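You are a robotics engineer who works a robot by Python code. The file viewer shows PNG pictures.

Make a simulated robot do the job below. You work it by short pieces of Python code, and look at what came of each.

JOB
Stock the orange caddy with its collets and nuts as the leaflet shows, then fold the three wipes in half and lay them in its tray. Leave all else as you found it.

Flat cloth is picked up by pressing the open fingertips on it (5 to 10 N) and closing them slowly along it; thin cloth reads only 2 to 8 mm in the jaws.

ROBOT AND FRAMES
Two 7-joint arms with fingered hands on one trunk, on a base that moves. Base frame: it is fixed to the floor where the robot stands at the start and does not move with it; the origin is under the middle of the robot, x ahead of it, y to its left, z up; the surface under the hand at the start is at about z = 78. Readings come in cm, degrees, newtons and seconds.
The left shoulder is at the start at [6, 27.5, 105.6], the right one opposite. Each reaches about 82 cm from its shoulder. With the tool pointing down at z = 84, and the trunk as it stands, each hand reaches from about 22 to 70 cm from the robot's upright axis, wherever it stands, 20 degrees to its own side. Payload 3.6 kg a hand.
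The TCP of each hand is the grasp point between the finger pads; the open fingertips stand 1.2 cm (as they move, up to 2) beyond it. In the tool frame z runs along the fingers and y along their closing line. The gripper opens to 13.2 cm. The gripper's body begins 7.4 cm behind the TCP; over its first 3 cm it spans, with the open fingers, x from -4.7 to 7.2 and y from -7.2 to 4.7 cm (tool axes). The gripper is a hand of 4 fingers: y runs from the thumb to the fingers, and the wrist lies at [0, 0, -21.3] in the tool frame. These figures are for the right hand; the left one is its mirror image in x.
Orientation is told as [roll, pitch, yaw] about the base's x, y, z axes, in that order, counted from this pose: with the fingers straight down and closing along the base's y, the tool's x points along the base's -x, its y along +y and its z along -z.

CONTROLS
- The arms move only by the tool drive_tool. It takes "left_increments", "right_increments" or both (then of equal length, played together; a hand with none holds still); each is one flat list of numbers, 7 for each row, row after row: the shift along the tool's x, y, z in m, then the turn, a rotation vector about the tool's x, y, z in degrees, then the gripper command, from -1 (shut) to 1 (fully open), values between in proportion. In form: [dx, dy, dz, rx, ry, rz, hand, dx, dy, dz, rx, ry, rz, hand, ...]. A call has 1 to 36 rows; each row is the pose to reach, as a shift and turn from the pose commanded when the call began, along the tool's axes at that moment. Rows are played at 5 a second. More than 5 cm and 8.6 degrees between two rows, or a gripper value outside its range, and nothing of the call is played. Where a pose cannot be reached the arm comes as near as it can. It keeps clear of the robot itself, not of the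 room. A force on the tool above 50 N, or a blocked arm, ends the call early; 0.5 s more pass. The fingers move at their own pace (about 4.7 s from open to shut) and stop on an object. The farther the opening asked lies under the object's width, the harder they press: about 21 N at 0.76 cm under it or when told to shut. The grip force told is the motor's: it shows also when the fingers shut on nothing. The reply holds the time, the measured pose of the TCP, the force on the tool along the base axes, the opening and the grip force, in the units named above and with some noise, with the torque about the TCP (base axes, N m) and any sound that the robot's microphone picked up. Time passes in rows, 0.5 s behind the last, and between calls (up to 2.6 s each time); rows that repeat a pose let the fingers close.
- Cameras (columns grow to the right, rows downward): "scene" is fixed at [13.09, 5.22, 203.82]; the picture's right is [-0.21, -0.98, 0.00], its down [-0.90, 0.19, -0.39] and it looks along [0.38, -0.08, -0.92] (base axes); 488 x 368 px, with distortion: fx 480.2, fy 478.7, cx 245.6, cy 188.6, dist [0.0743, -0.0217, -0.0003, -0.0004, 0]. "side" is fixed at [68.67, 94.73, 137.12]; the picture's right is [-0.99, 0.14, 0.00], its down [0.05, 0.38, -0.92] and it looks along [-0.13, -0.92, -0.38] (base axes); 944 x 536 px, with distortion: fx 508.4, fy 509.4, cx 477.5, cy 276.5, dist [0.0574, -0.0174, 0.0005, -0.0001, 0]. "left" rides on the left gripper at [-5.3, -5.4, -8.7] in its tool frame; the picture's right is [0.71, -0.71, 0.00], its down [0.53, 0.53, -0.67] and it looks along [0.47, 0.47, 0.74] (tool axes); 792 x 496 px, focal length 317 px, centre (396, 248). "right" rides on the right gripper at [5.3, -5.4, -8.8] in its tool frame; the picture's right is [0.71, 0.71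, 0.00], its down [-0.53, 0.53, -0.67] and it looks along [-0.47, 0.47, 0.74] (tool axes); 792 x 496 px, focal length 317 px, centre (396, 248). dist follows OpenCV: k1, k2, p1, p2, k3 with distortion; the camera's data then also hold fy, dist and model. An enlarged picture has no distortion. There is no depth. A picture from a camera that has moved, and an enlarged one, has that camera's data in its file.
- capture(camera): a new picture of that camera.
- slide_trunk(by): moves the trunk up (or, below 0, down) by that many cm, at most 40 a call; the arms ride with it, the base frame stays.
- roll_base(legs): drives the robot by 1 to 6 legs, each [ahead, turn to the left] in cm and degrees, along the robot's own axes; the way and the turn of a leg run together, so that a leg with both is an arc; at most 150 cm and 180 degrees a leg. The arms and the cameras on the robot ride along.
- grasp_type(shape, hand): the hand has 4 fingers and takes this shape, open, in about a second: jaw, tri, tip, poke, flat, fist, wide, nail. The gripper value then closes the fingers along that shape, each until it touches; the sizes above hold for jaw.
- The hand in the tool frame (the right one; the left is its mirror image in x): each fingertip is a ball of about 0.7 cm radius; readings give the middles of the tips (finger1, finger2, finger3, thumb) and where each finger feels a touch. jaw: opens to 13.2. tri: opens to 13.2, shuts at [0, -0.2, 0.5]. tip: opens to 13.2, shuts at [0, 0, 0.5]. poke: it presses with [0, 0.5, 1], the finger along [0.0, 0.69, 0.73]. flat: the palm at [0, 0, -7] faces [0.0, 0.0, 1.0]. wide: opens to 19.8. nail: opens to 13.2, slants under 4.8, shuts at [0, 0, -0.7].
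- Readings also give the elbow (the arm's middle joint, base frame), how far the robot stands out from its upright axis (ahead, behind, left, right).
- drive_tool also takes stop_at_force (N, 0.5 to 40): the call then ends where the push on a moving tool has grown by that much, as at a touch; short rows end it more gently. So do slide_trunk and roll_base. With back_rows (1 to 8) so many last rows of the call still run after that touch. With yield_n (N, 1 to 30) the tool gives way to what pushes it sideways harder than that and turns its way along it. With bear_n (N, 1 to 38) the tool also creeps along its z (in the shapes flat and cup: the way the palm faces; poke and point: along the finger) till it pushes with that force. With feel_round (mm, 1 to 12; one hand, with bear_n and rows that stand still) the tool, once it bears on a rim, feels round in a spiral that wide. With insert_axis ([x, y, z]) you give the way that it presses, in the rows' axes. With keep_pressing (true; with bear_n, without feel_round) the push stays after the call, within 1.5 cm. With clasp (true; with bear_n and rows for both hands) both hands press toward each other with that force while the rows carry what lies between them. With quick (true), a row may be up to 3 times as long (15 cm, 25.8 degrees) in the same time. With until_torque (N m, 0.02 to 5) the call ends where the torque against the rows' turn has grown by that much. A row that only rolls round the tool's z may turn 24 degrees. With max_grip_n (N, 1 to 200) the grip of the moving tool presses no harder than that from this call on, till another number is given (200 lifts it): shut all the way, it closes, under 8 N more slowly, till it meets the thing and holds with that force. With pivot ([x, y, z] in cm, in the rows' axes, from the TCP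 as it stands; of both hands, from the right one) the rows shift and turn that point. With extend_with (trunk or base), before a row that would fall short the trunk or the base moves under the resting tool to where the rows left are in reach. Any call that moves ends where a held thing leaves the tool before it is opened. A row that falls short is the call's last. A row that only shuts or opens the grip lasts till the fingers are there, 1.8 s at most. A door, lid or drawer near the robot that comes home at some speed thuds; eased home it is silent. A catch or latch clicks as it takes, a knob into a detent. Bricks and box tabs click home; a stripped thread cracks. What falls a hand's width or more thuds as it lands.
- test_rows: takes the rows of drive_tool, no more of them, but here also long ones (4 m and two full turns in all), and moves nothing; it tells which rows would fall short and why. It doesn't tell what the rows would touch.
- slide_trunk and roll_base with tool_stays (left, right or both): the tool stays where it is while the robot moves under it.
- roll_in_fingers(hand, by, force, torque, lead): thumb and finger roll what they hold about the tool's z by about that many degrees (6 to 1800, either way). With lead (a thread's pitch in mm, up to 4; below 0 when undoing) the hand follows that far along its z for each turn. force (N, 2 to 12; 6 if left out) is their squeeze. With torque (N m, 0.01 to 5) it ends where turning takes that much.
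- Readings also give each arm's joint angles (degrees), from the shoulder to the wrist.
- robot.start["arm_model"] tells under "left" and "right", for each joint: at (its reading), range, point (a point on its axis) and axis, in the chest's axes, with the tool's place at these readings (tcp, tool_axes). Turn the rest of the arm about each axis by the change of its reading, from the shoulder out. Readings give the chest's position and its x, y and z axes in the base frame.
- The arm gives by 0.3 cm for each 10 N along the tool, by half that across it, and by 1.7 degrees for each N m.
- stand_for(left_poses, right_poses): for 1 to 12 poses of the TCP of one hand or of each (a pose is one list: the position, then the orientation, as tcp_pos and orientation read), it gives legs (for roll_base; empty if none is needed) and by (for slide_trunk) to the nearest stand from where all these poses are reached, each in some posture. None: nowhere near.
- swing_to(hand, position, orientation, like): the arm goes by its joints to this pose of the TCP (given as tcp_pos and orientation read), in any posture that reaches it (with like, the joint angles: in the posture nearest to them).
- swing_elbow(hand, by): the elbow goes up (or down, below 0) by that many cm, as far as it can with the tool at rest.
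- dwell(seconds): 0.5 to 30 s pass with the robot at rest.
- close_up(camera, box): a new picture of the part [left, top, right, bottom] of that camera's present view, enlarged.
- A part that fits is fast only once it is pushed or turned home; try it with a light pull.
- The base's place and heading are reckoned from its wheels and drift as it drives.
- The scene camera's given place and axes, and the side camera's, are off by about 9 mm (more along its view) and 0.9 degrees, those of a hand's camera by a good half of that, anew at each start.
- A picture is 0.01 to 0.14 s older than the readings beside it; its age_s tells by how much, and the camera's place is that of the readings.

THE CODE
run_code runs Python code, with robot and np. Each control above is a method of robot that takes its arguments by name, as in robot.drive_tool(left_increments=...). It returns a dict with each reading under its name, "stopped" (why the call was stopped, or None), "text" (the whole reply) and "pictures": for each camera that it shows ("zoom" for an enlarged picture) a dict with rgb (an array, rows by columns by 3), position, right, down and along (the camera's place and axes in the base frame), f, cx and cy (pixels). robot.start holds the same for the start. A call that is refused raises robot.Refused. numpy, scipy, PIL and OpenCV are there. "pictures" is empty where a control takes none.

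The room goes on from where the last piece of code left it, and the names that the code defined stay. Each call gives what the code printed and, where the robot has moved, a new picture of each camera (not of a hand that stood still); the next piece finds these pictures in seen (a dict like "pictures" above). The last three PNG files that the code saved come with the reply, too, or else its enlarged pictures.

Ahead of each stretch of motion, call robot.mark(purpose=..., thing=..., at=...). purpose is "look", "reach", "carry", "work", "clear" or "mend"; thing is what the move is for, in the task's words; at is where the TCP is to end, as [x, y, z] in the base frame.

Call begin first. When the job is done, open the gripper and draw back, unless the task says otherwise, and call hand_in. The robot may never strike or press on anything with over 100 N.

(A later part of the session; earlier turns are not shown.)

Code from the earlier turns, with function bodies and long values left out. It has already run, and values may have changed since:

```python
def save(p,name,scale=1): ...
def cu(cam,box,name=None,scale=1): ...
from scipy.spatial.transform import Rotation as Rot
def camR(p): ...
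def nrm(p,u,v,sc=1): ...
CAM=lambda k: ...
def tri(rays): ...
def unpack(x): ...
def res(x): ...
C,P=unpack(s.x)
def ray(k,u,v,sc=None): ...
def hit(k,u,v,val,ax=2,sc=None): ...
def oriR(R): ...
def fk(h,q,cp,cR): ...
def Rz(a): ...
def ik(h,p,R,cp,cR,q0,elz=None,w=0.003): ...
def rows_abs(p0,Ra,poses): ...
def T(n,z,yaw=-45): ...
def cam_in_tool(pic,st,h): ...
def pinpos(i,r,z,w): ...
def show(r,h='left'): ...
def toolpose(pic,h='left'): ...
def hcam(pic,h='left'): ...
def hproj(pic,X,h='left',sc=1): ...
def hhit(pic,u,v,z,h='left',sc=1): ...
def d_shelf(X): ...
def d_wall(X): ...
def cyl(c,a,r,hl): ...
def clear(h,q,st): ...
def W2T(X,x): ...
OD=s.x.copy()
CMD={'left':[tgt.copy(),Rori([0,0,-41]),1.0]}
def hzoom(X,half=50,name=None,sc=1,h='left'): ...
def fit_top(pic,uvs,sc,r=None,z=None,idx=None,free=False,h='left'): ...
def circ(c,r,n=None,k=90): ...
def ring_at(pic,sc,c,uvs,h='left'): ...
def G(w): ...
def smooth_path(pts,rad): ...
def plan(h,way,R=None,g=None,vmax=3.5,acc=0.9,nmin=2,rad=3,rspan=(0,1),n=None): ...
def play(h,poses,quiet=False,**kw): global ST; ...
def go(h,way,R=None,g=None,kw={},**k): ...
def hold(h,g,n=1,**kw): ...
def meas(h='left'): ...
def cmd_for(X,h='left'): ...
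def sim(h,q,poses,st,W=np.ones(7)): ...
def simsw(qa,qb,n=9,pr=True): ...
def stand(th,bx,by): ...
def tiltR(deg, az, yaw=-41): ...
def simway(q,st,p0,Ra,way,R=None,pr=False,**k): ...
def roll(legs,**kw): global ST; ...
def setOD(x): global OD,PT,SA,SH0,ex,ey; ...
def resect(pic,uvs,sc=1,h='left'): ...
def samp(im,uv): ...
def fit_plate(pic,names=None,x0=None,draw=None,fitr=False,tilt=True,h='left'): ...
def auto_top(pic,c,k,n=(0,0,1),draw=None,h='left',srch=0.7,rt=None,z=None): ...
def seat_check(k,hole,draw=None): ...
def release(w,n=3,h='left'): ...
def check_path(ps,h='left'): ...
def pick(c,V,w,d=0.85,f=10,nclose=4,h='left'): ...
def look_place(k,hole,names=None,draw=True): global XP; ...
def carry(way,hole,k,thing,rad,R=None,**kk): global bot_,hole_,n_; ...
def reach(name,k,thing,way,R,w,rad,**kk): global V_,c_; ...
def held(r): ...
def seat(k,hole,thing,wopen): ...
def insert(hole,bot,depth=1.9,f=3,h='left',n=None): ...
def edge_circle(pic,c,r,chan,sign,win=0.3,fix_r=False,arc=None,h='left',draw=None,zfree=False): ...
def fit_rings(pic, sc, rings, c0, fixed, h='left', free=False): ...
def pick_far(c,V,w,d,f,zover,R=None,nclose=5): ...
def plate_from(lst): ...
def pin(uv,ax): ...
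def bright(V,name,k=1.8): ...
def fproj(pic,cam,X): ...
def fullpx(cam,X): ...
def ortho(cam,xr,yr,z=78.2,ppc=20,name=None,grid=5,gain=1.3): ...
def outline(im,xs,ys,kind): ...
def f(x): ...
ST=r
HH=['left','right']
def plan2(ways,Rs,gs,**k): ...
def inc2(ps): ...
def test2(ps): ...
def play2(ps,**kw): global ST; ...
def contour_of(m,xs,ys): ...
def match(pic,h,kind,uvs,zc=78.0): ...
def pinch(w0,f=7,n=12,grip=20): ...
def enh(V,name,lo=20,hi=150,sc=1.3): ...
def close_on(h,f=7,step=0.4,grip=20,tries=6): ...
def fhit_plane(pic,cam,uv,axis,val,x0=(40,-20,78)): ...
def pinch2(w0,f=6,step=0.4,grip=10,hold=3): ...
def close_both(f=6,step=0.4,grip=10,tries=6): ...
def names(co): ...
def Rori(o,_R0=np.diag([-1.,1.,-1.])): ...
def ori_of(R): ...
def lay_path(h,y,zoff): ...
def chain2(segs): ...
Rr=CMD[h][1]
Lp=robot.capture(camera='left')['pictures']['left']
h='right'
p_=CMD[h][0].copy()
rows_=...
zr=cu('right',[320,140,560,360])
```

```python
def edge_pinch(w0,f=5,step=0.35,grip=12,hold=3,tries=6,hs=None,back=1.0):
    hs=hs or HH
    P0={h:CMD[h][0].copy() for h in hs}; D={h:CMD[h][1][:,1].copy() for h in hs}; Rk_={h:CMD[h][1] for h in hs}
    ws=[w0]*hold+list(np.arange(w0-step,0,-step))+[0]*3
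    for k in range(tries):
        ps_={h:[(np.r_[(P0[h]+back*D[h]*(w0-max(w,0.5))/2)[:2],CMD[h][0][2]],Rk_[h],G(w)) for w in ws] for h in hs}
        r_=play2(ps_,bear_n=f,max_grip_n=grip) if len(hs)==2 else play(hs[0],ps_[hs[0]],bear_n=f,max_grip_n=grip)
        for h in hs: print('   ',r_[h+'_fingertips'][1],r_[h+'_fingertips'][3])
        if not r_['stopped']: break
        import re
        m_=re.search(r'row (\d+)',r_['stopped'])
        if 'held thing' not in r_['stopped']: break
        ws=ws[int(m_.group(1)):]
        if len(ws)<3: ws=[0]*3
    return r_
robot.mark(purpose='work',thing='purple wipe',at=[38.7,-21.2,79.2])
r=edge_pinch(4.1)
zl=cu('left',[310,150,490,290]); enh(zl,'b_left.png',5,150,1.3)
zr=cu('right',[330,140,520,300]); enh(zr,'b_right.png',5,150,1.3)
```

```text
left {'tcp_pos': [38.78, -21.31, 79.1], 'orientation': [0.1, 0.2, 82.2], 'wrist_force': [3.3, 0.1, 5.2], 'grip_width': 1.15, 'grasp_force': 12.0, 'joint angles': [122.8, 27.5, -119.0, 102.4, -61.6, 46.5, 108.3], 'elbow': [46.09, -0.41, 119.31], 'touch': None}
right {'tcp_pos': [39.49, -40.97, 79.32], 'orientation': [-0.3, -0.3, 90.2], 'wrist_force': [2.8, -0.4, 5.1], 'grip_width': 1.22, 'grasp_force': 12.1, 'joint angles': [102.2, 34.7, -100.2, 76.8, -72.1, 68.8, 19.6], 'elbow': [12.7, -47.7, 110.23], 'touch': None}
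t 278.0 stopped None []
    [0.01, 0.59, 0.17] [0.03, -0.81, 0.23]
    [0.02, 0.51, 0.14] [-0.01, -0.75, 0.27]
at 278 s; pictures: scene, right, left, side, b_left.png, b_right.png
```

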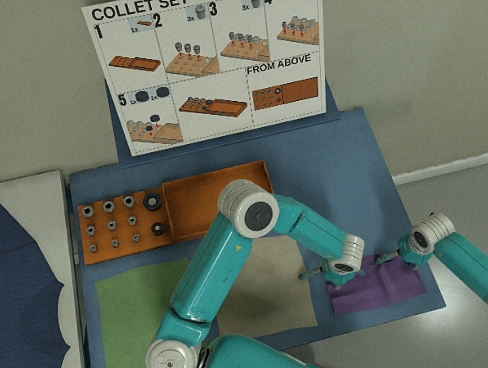

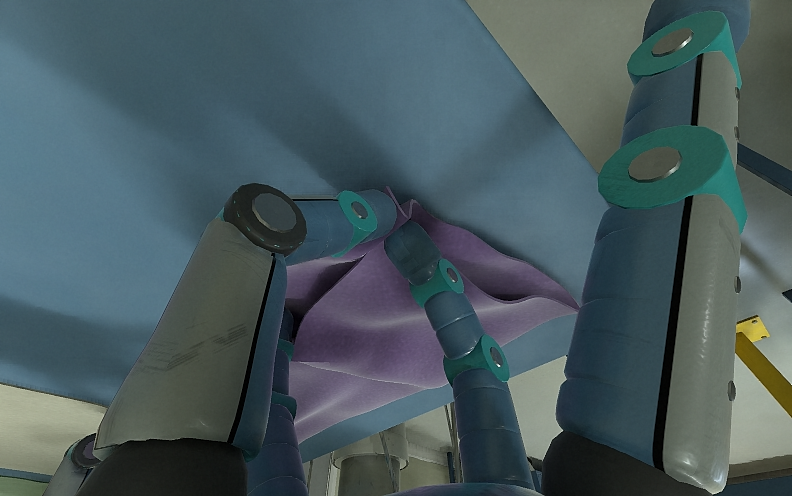

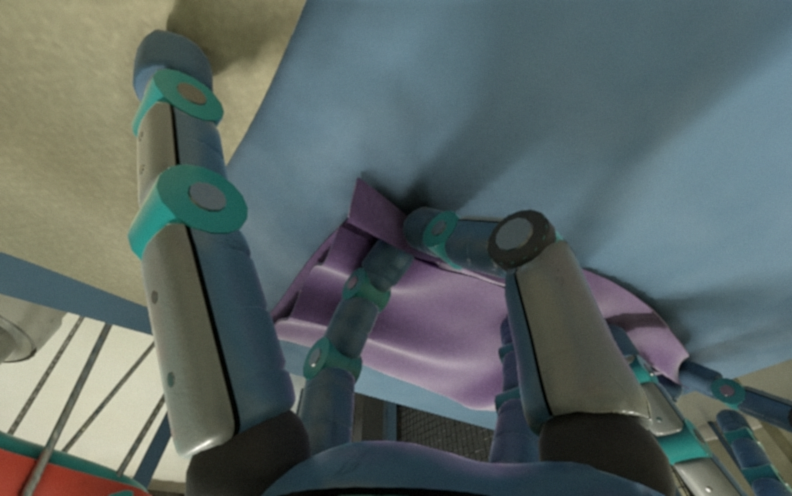

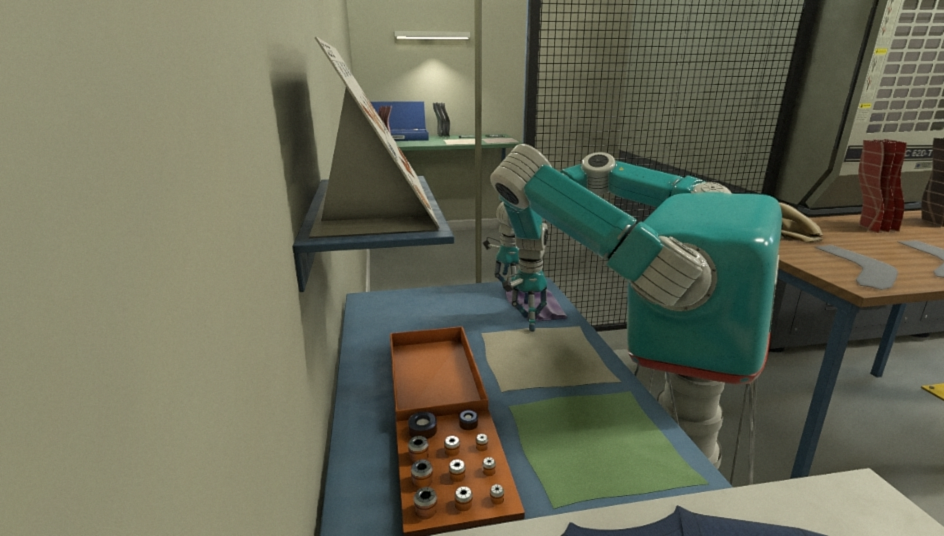

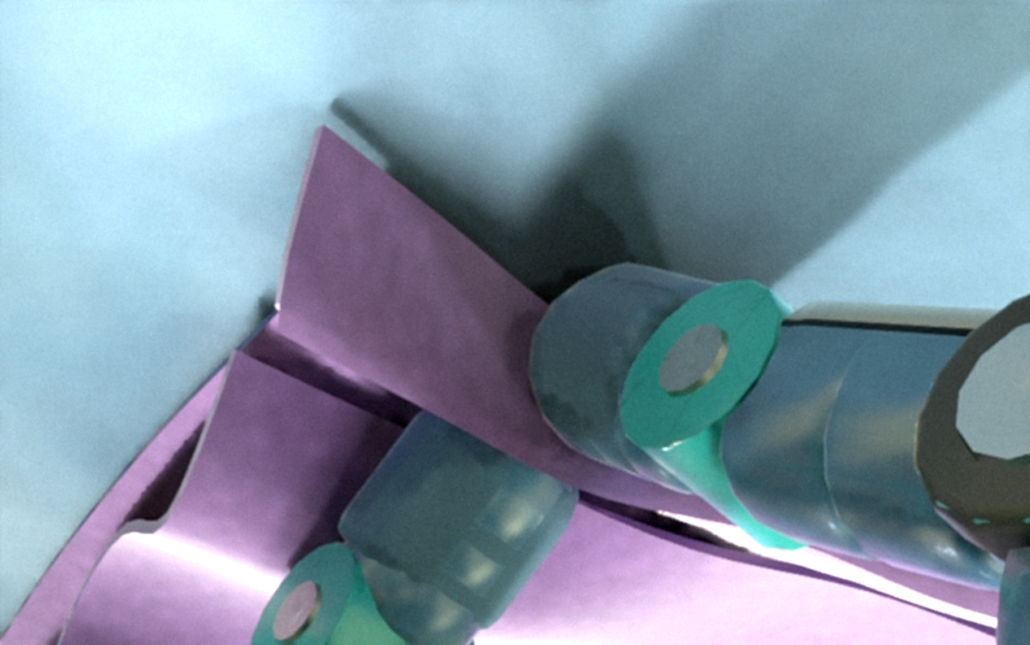

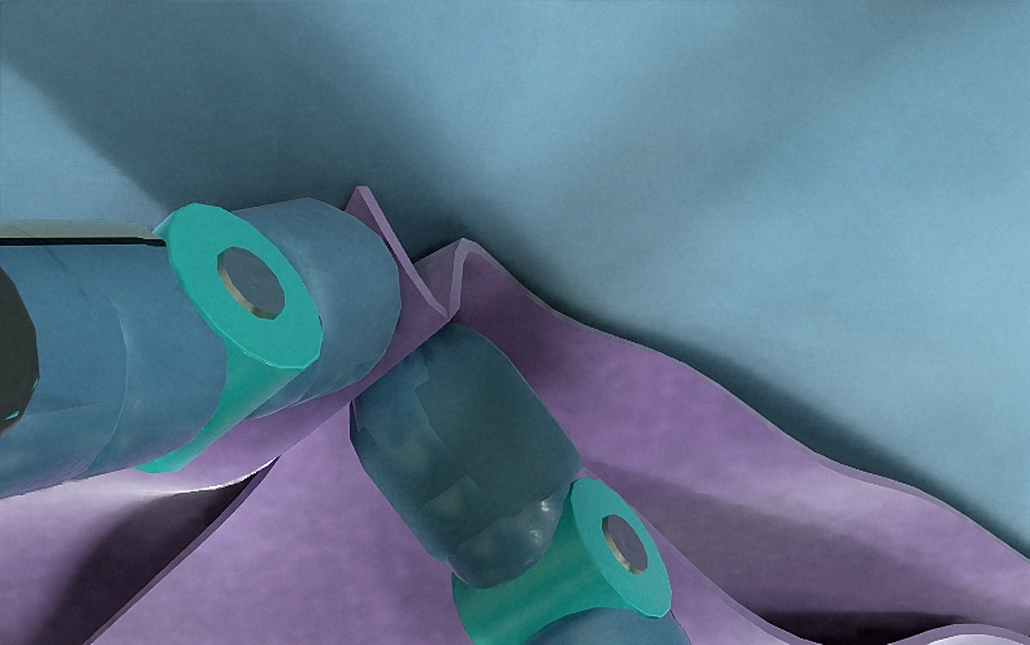

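```python
robot.mark(purpose='work',thing='purple wipe',at=[39.5,-20.3,88.3])
ways={'left':[CMD['left'][0]+[0,0,3],np.array([39.5,-20.4,88.3])],'right':[CMD['right'][0]+[0,0,3],np.array([39.5,-41.0,88.5])]}
ps=plan2(ways,{h:Rori([0,0,88]) for h in HH},{h:-1 for h in HH},vmax=1.1,acc=0.25,rad=1.5)
r=play2(ps)
uv=fullpx('side',np.array([[26,-18,78],[52,-18,78],[26,-45,92],[52,-45,92]]))
box=[int(uv[:,0].min()),int(uv[:,1].min()-5),int(uv[:,0].max()),int(uv[:,1].max()+8)]
zs=cu('side',box); enh(zs,'b_side.png',10,200,1.3)
```

```text
left {'tcp_pos': [39.41, -20.33, 88.09], 'orientation': [0.1, 0.1, 87.9], 'wrist_force': [0.2, -0.5, -0.1], 'grip_width': 1.0, 'grasp_force': 12.5, 'joint angles': [130.7, 36.0, -114.5, 104.5, -53.5, 56.0, 108.2], 'elbow': [45.81, 3.91, 124.22], 'touch': None}
right {'tcp_pos': [39.4, -41.08, 88.26], 'orientation': [0.0, -0.4, 88.3], 'wrist_force': [0.4, 0.3, 0.2], 'grip_width': 1.15, 'grasp_force': 12.2, 'joint angles': [109.3, 38.3, -96.1, 76.7, -66.9, 77.8, 19.8], 'elbow': [11.49, -47.37, 114.64], 'touch': None}
t 281.1 stopped None []
at 281 s; pictures: scene, right, left, side, b_side.png
```

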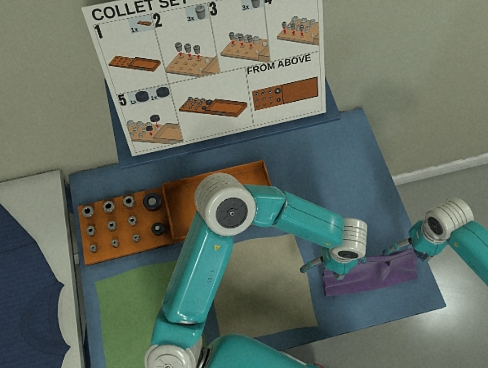

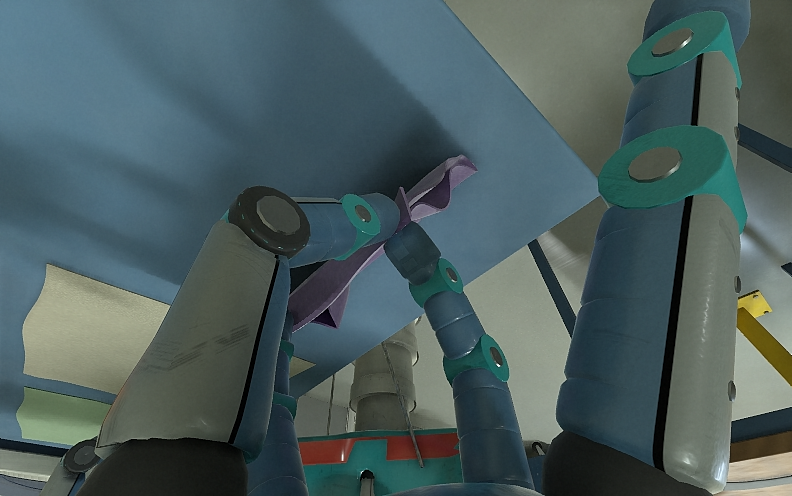

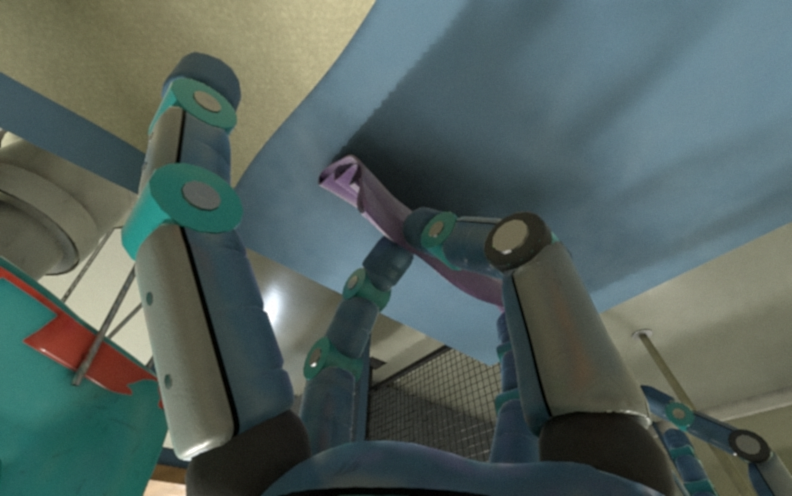

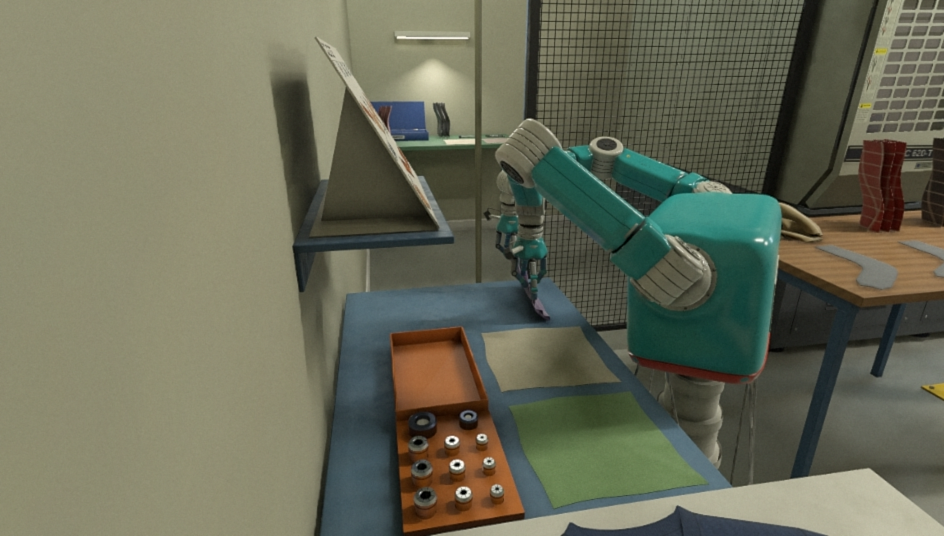

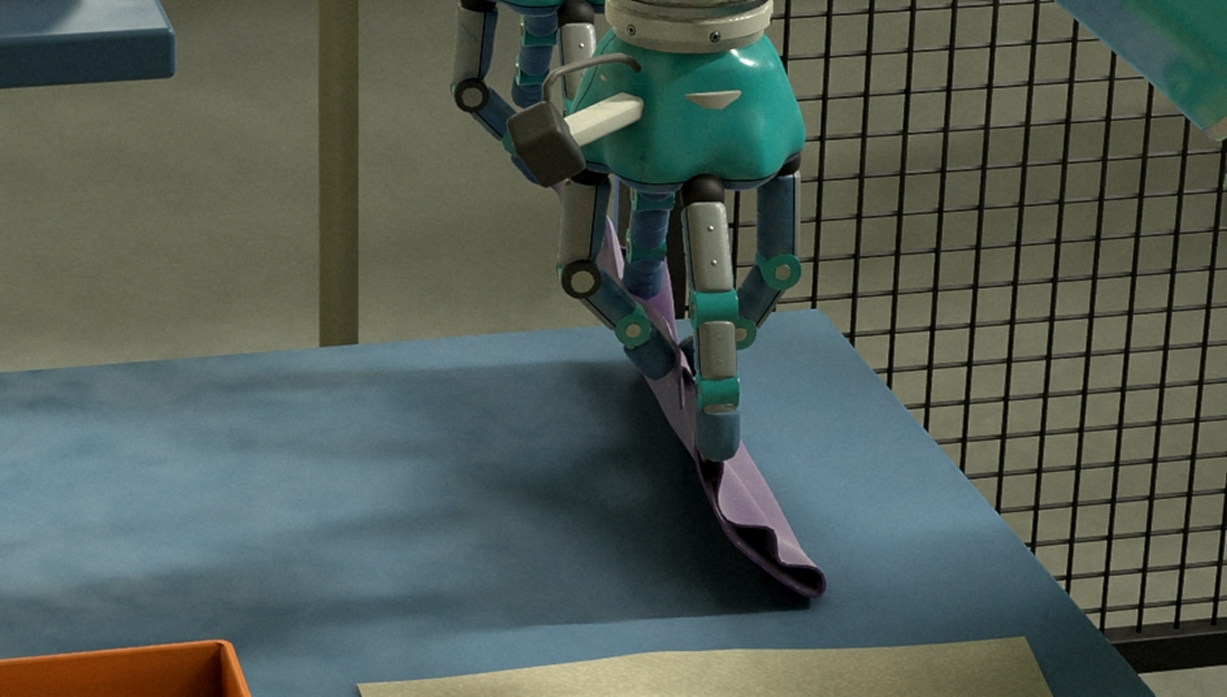

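```python
zl=cu('left',[300,140,490,290]); enh(zl,'b_left.png',5,150,1.3)
zr=cu('right',[290,140,500,330]); enh(zr,'b_right.png',5,130,1.3)
zt=cu('scene',[310,225,435,305]); enh(zt,'b_top.png',10,170,2.2)
```

```text
at 285 s; pictures: b_left.png, b_right.png, b_top.png
```

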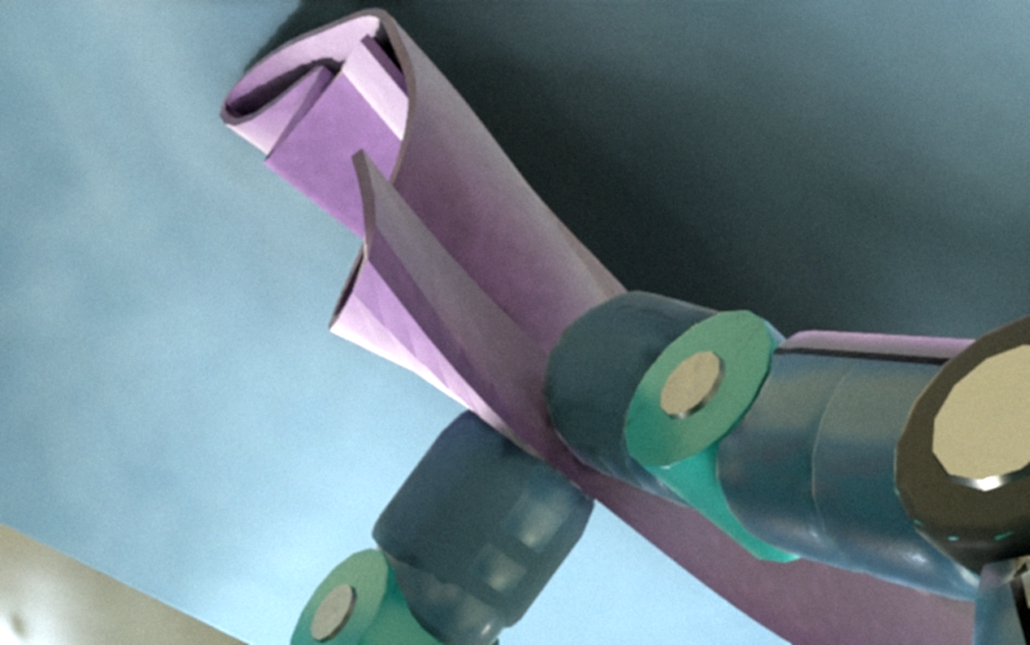

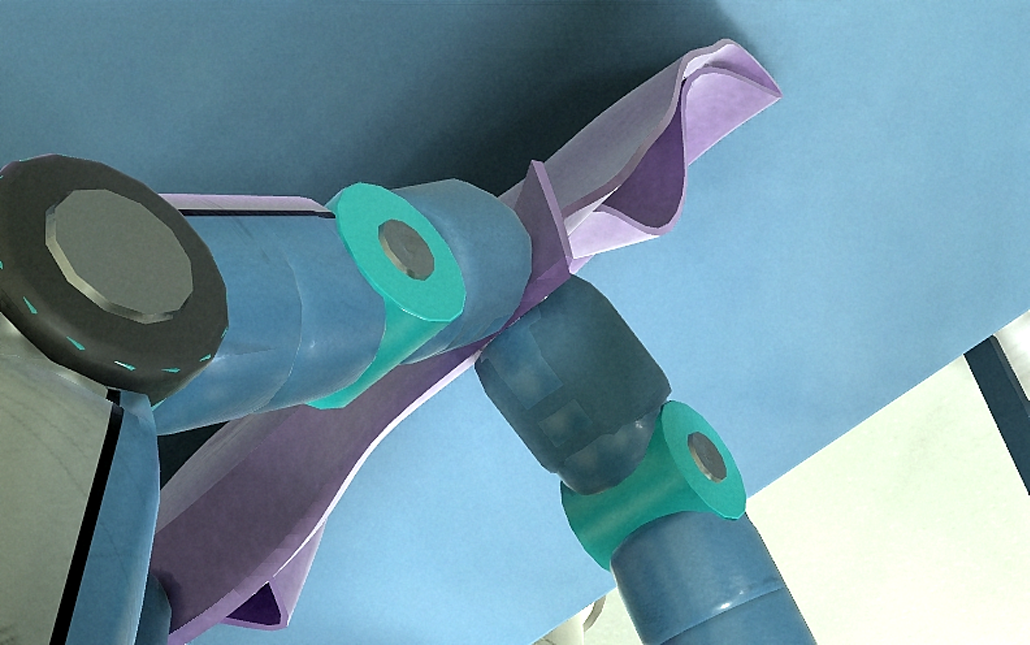

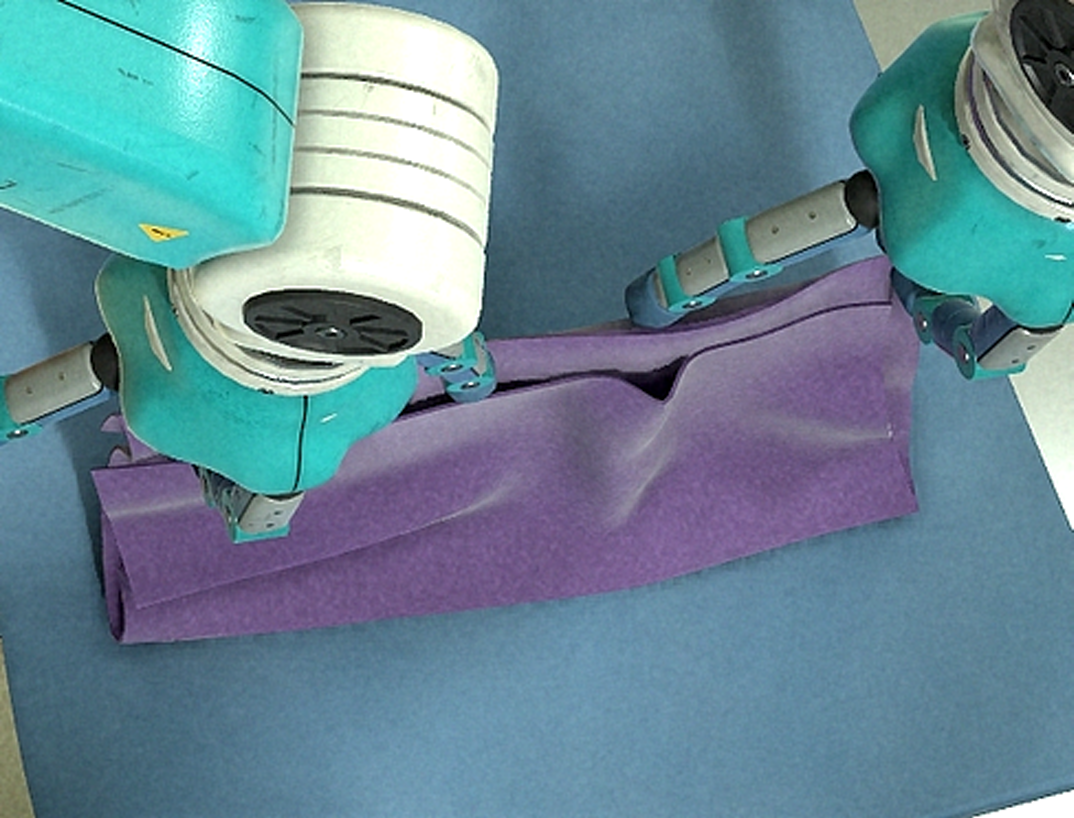

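```python
def sstep(u,a,b):
    u=np.clip((u-a)/(b-a),0,1); return u*u*(3-2*u)
def Rpair(az,tilt,yoff=0): return tiltR(tilt,az,90+az+yoff)
def pair_state():
    a_,b_=CMD['left'][0],CMD['right'][0]; d_=a_-b_
    return (a_+b_)/2,np.degrees(np.arctan2(-d_[0],d_[1])),np.hypot(d_[0],d_[1]),d_[2]
def pair_rows(way,az,R_end,sep=None,dz=None,g=-1,azspan=(0,1),rspan=(0,1),vmax=2.0,acc=0.4,rad=3,n=None,tilts=None):
    m0,az0,s0,dz0=pair_state(); sep=s0 if sep is None else sep; dz=dz0 if dz is None else dz
    CMD['_m']=[m0,np.eye(3),g]
    pm=plan('_m',way,vmax=vmax,acc=acc,rad=rad,n=n); del CMD['_m']
    N_=len(pm); out={h:[] for h in HH}
    for k,(m_,_,_) in enumerate(pm):
        u=(k+1)/N_; a_=np.radians(az0+(az-az0)*sstep(u,*azspan)); s_=s0+(sep-s0)*sstep(u,0,1); d_=dz0+(dz-dz0)*sstep(u,0,1)
        e_=np.array([-np.sin(a_)*s_,np.cos(a_)*s_,d_])/2
        for h,sg in (('left',1),('right',-1)):
            Ra=Rz(-az0)@CMD[h][1]; Rb=Rz(-az)@R_end[h]; rv_=Rot.from_matrix(Ra.T@Rb).as_rotvec()
            out[h].append((m_+sg*e_,Rz(np.degrees(a_))@Ra@Rot.from_rotvec(rv_*sstep(u,*rspan)).as_matrix(),g))
    return out
print(pair_state())
ps=pair_rows([np.array([39.6,-30.3,99.]),np.array([40.05,-27.8,105.6])],-37.5,{h:Rpair(-37.5,35) for h in HH},sep=20.8,azspan=(0.35,1),rspan=(0.15,1),vmax=1.2,acc=0.3,n=22)
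print([(ps[h][-1][0].round(1),ori_of(ps[h][-1][1]),ps[h][-1][1][:,2].round(2),ps[h][-1][1][:,1].round(2)) for h in HH])
ok=test2(ps)
```

```text
(array([ 39.5, -30.7,  88.4]), np.float64(-0.0), np.float64(20.6), np.float64(-0.20000000000000284))
[(array([ 46.4, -19.5, 105.5]), array([-35. ,   0. ,  52.5]), array([ 0.46, -0.35, -0.82]), array([-0.65,  0.5 , -0.57])), (array([ 33.7, -36.1, 105.7]), array([-35. ,   0. ,  52.5]), array([ 0.46, -0.35, -0.82]), array([-0.65,  0.5 , -0.57]))]
  predicted: shelf 10.0 wall 41.0 q2max 52.0 q4min 104.0 end [ 151.   52. -114.  116.  -77.   59.   86.] [ 42.  15. 132.] rows 22
  predicted: shelf 25.7 wall 42.7 q2max 57.0 q4min 76.0 end [136.  55. -96. 115. -85.  73.  88.] [  1. -46. 128.] rows 22
['every row is in reach']
at 285 s; pictures: scene, side
```

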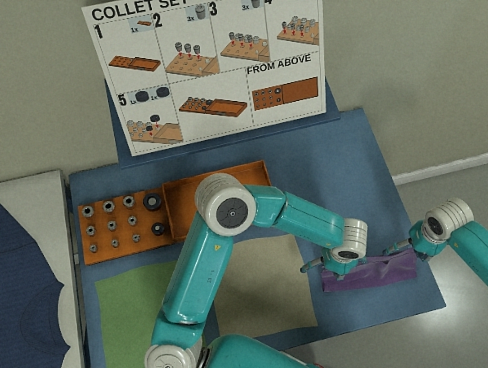

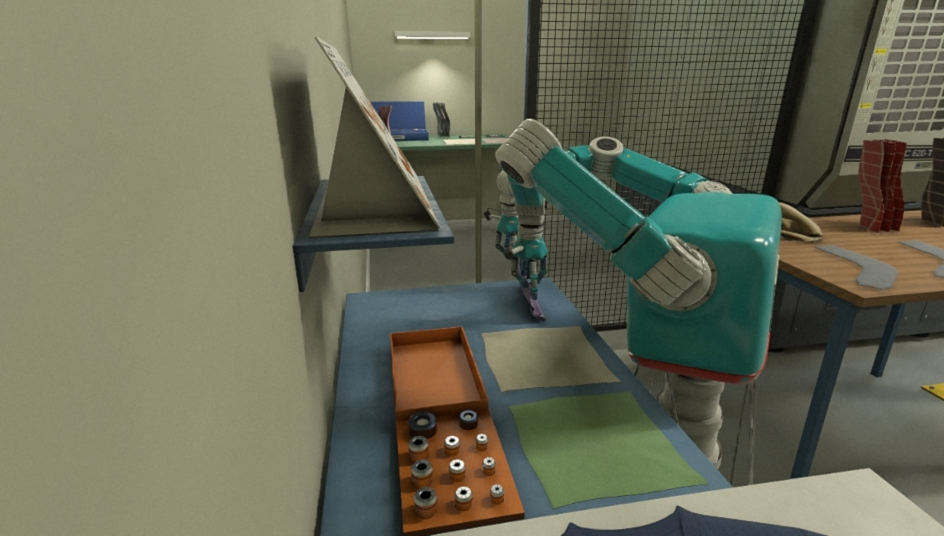

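```python
robot.mark(purpose='carry',thing='purple wipe',at=[46.4,-19.5,105.5])
r=play2(ps)
```

```text
left {'tcp_pos': [46.29, -19.49, 105.3], 'orientation': [-34.8, -0.1, 52.5], 'wrist_force': [-0.3, 0.3, 0.0], 'grip_width': 0.94, 'grasp_force': 12.5, 'joint angles': [150.6, 52.3, -114.1, 116.0, -77.2, 59.5, 86.0], 'elbow': [42.31, 14.91, 131.9], 'touch': None}
right {'tcp_pos': [33.56, -36.23, 105.4], 'orientation': [-34.8, -0.2, 52.6], 'wrist_force': [0.5, -0.3, 0.8], 'grip_width': 1.15, 'grasp_force': 12.6, 'joint angles': [136.0, 55.4, -95.8, 115.7, -84.8, 72.7, 87.8], 'elbow': [0.81, -45.79, 127.49], 'touch': None}
t 289.8 stopped None []
at 290 s; pictures: scene, right, left, side
```

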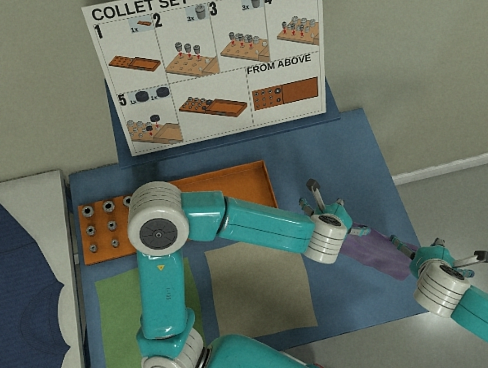

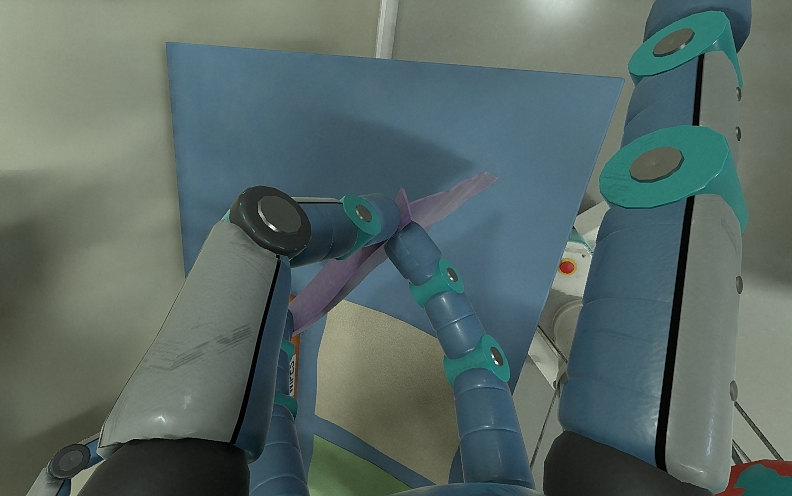

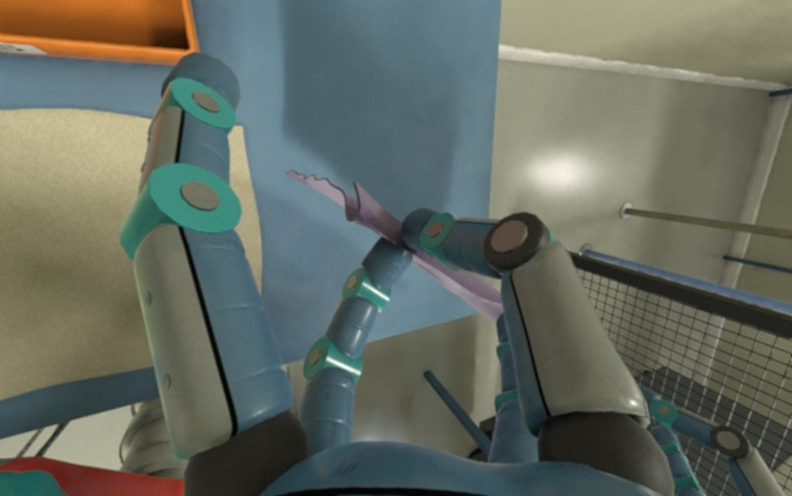

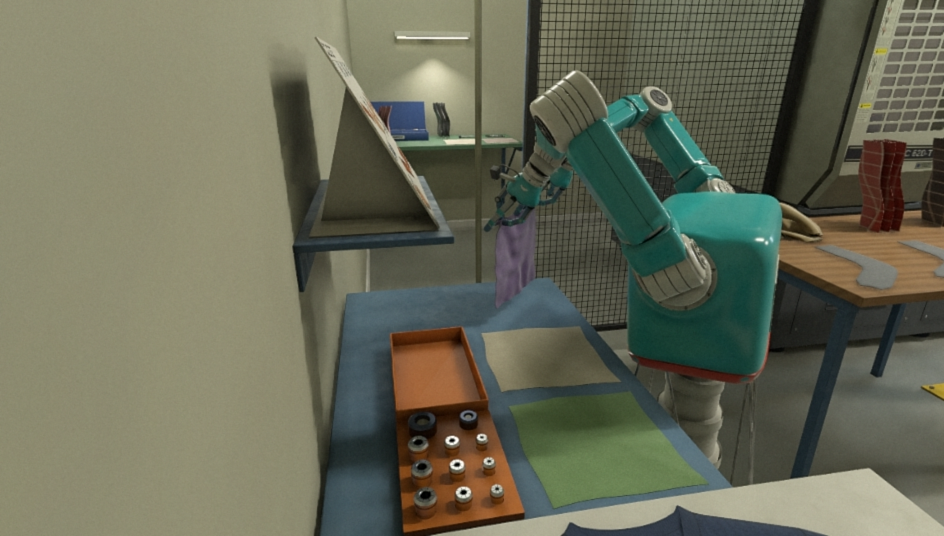

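```python
robot.mark(purpose='carry',thing='purple wipe',at=[48.9,12.6,105.4])
r=roll([[0,40]])
print(pair_state(),r['right_tcp_pos'],r['right_orientation'])
```

```text
base [3.75, -2.69, 1.7] [5.64, -3.11, 103.22]
t 292.8 stopped None {'tcp_pos': [49.28, 8.92, 105.23], 'orientation': [-34.7, -0.1, 91.9], 'wrist_force': [-0.3, 0.1, -0.2], 'torque': [-0.04, -0.03, -0.01], 'grip_width': 0.94, 'grasp_force': 11.6, 'joint angles': [150.6, 52.5, -114.2, 116.2, -77.3, 59.5, 86.1], 'elbow': [24.39, 33.0, 131.9]}
(array([ 49.69,  -1.44, 105.58]), np.float64(1.6591911897878893), np.float64(20.761589928709533), np.float64(-0.29999999999998295)) [49.98, -12.06, 105.43] [-34.8, -0.2, 92.0]
at 293 s; pictures: scene, right, left, side
```

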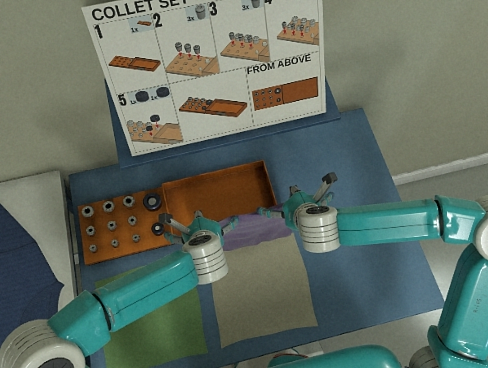

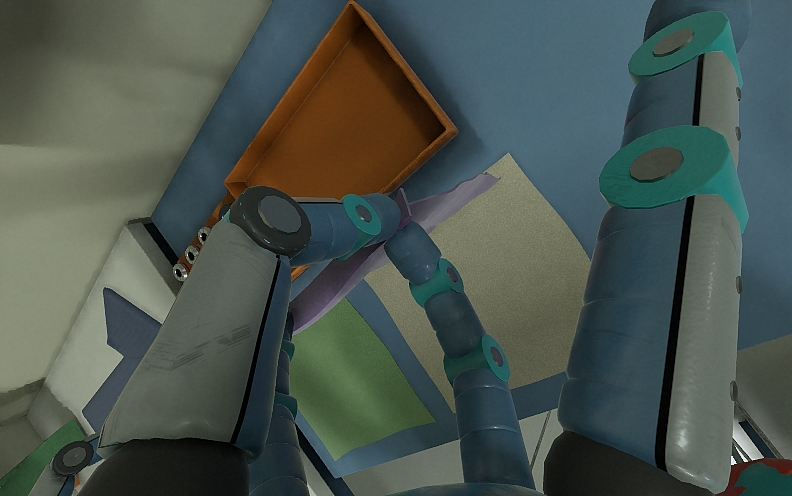

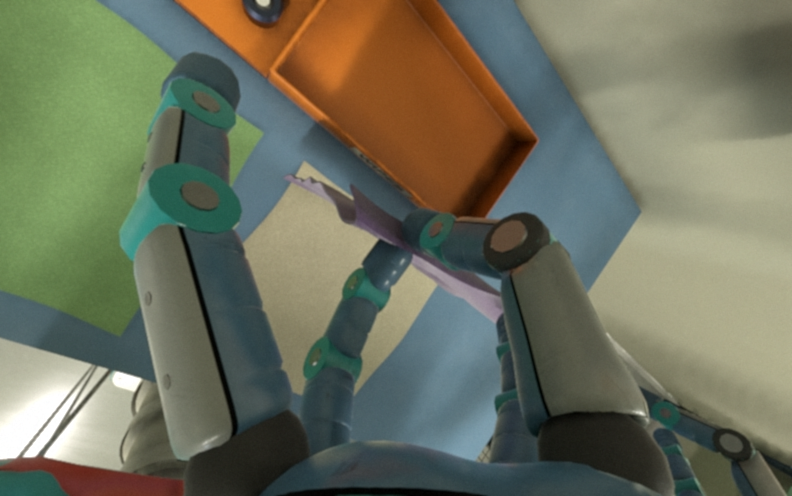

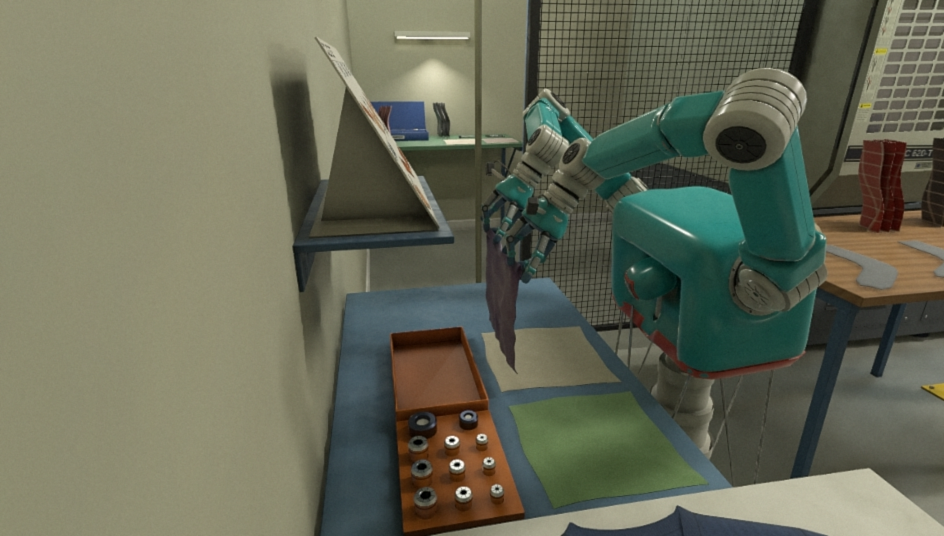

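```python
print({k:np.round(v,2).tolist() for k,v in P.items() if len(k)<=4 and not k[0].isdigit()})
Rp=robot.capture(camera='right')['pictures']['right']; Lp=robot.capture(camera='left')['pictures']['left']
enh(Rp,'b_right.png',5,170,2); enh(Lp,'b_left.png',5,220,2)
```

```text
{'HL1': [67.68, 38.82, 79.84], 'HL2': [67.94, 33.25, 79.84], 'HL3': [68.19, 27.67, 79.84], 'HM1': [62.3, 38.57, 79.84], 'HM2': [62.55, 33.0, 79.84], 'HM3': [62.8, 27.43, 79.84], 'HS1': [57.33, 38.35, 79.85], 'HS2': [57.58, 32.77, 79.84], 'HS3': [57.82, 27.19, 79.85], 'L1': [78.59, 16.79, 82.01], 'L2': [79.56, -2.55, 81.99], 'L3': [54.85, -21.68, 82.06], 'M1': [78.44, 10.3, 81.41], 'M2': [75.34, -26.68, 81.43], 'M3': [62.92, -26.6, 81.44], 'NB': [73.48, -19.37, 80.34], 'NS': [78.06, 32.68, 79.93], 'PB': [67.23, 21.55, 81.46], 'PS': [59.23, 21.18, 81.35], 'S1': [77.09, 3.33, 81.15], 'S2': [50.76, 11.98, 81.26], 'S3': [30.51, 11.99, 81.27], 'bBR': [51.36, -14.72, 78.26], 'bFL': [25.95, 10.15, 78.21], 'bFR': [26.21, -14.76, 78.22], 'cBL': [70.84, 41.94, 79.84], 'cFL': [53.87, 41.15, 79.84], 'gBR': [50.69, 14.87, 78.21], 'gFL': [24.03, 38.32, 78.22], 'gFR': [25.58, 13.51, 78.22], 'pBL': [51.83, -18.24, 78.2], 'pFL': [26.78, -19.32, 78.22], 'pFR': [28.11, -44.14, 78.22], 'shL': [61.36, 22.53, 115.07], 'shR': [63.55, -24.56, 115.17], 'tBL': [71.66, 18.04, 82.01], 'tBR': [72.95, -10.85, 81.99], 'tFL': [55.2, 17.35, 82.03], 'tFR': [56.53, -11.6, 82.02], 'pBR': [53.25, -43.15, 78.2]}
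at 295 s; pictures: b_right.png, b_left.png
```

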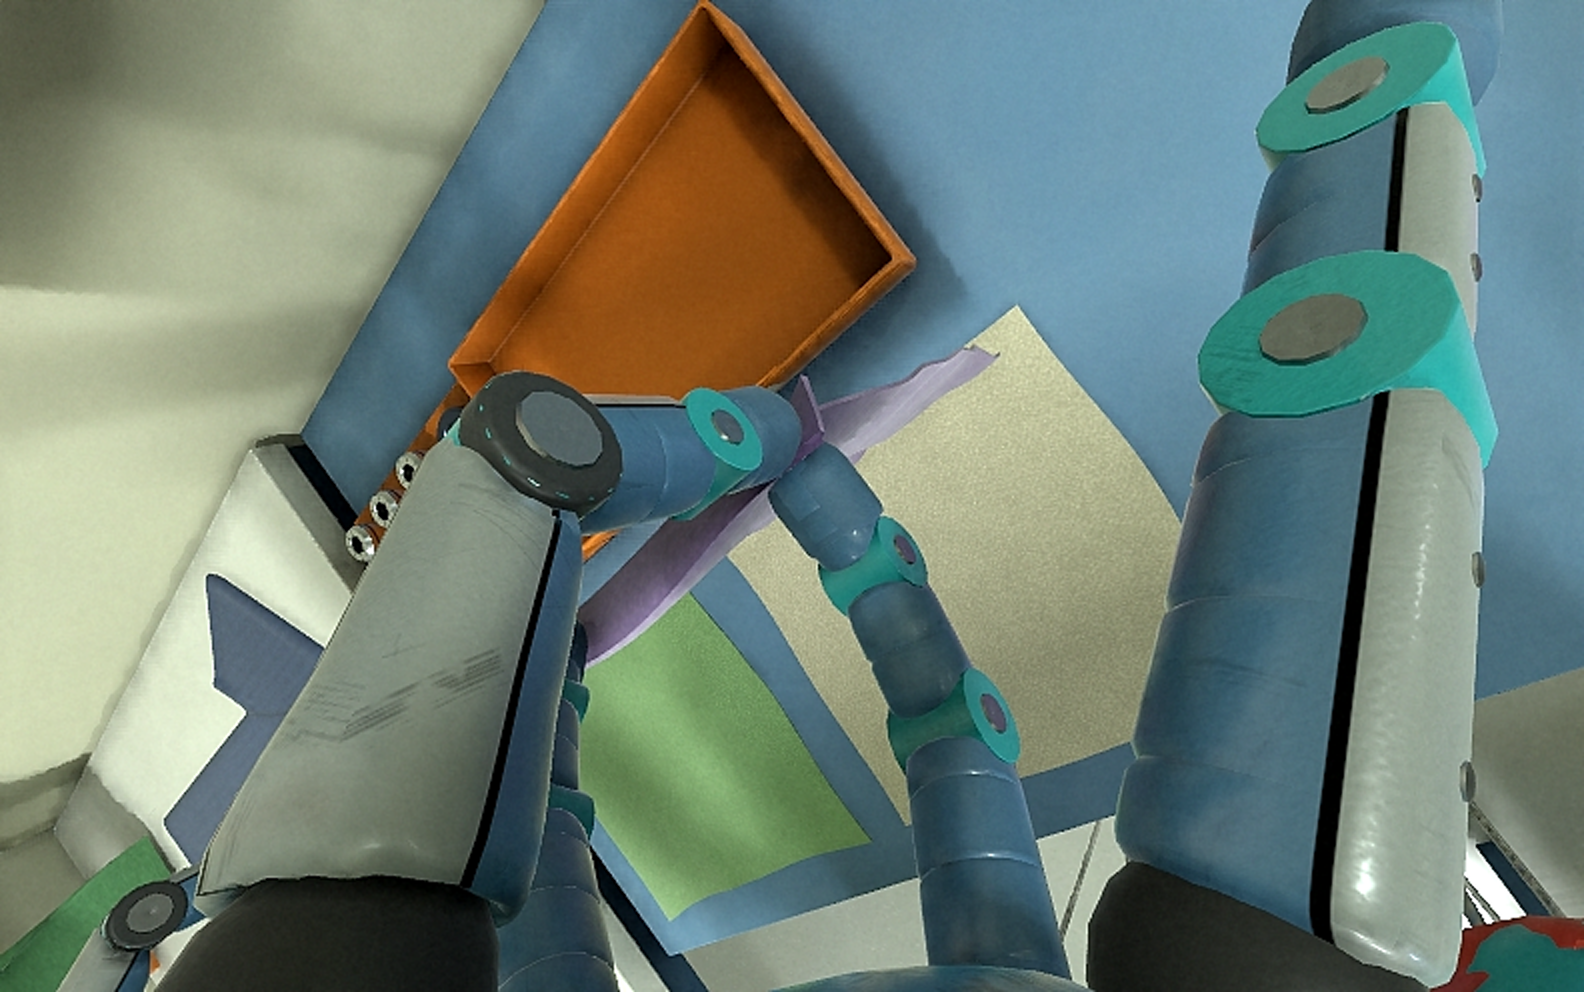

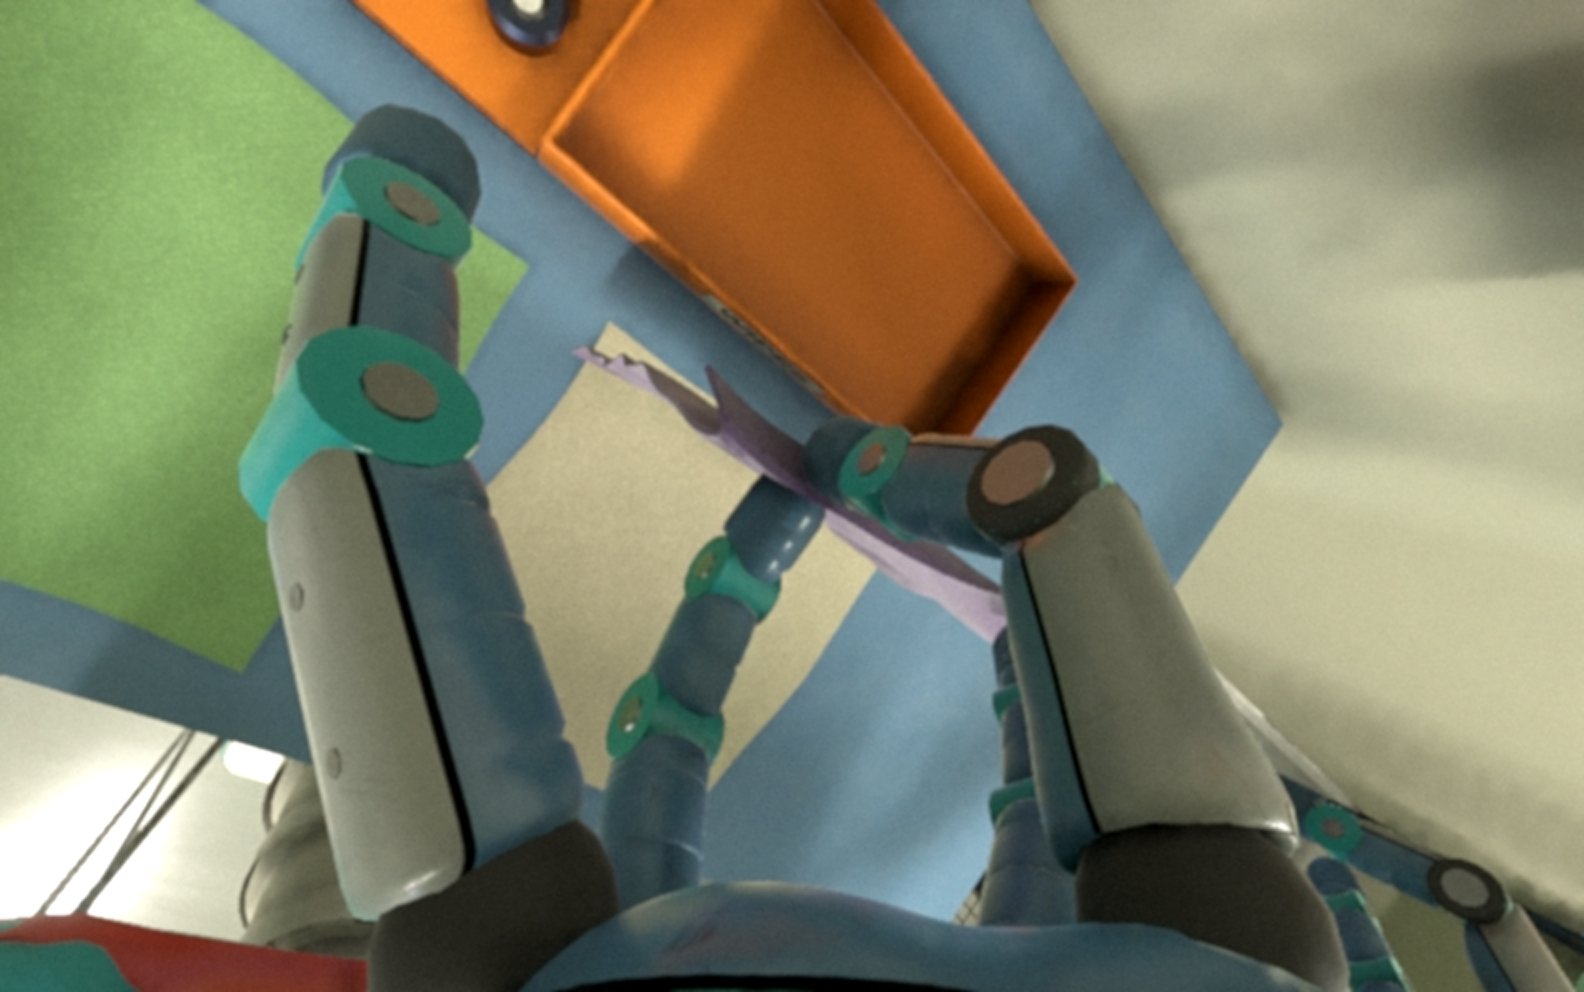

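```python
resect(Rp,{'tBR':(704,8),'tFR':(903,262),'tBL':(453,365),'bBR':(1018,306),'gFR':(871,841),'gFL':(672,920)},sc=2,h='right'); ODR=OD.copy()
resect(Lp,{'tFL':(548,139),'tBR':(1071,281),'gBR':(528,265),'gFR':(243,671)},sc=2,h='left'); ODL=OD.copy()
print('bBL',hhit(Lp,610,322,78.2+ODL[2],'left',2))
for o_ in (ODL,ODR): print([W2T(P[n_],o_)[0].round(2).tolist() for n_ in ('tFL','tFR','tBL','tBR','bBR','gBR')])
uv=fullpx('side',np.array([[44,12,78],[76,12,78],[44,12,108],[76,-14,108]]))
box3=[int(uv[:,0].min()),int(uv[:,1].min()-5),int(uv[:,0].max()),int(uv[:,1].max()+8)]
zs=cu('side',box3); enh(zs,'b_side.png',10,170,1.5)
```

```text
OD [ 0.13 -0.31 -0.47  0.53] [ 1.3 -0.2 -3.6 -0.6  0.2 -0.  -0.2  0.5  1.4  0.2 -0.8  0.4 -1.2]
OD [ 0.77  0.11 -0.3   0.34] [-1.3  1.1  2.7 -0.3  0.6 -0.  -0.3 -0.7 -0.7]
bBL [51.8 10.5 77.9]
[[55.86, 17.79, 81.72], [57.37, -11.15, 81.71], [72.32, 18.58, 81.71], [73.78, -10.3, 81.68], [52.22, -14.3, 77.95], [51.36, 15.29, 77.91]]
[[55.17, 17.55, 81.55], [56.77, -11.38, 81.54], [71.63, 18.39, 81.54], [73.18, -10.48, 81.51], [51.63, -14.55, 77.78], [50.68, 15.03, 77.74]]
at 298 s; pictures: b_side.png
```

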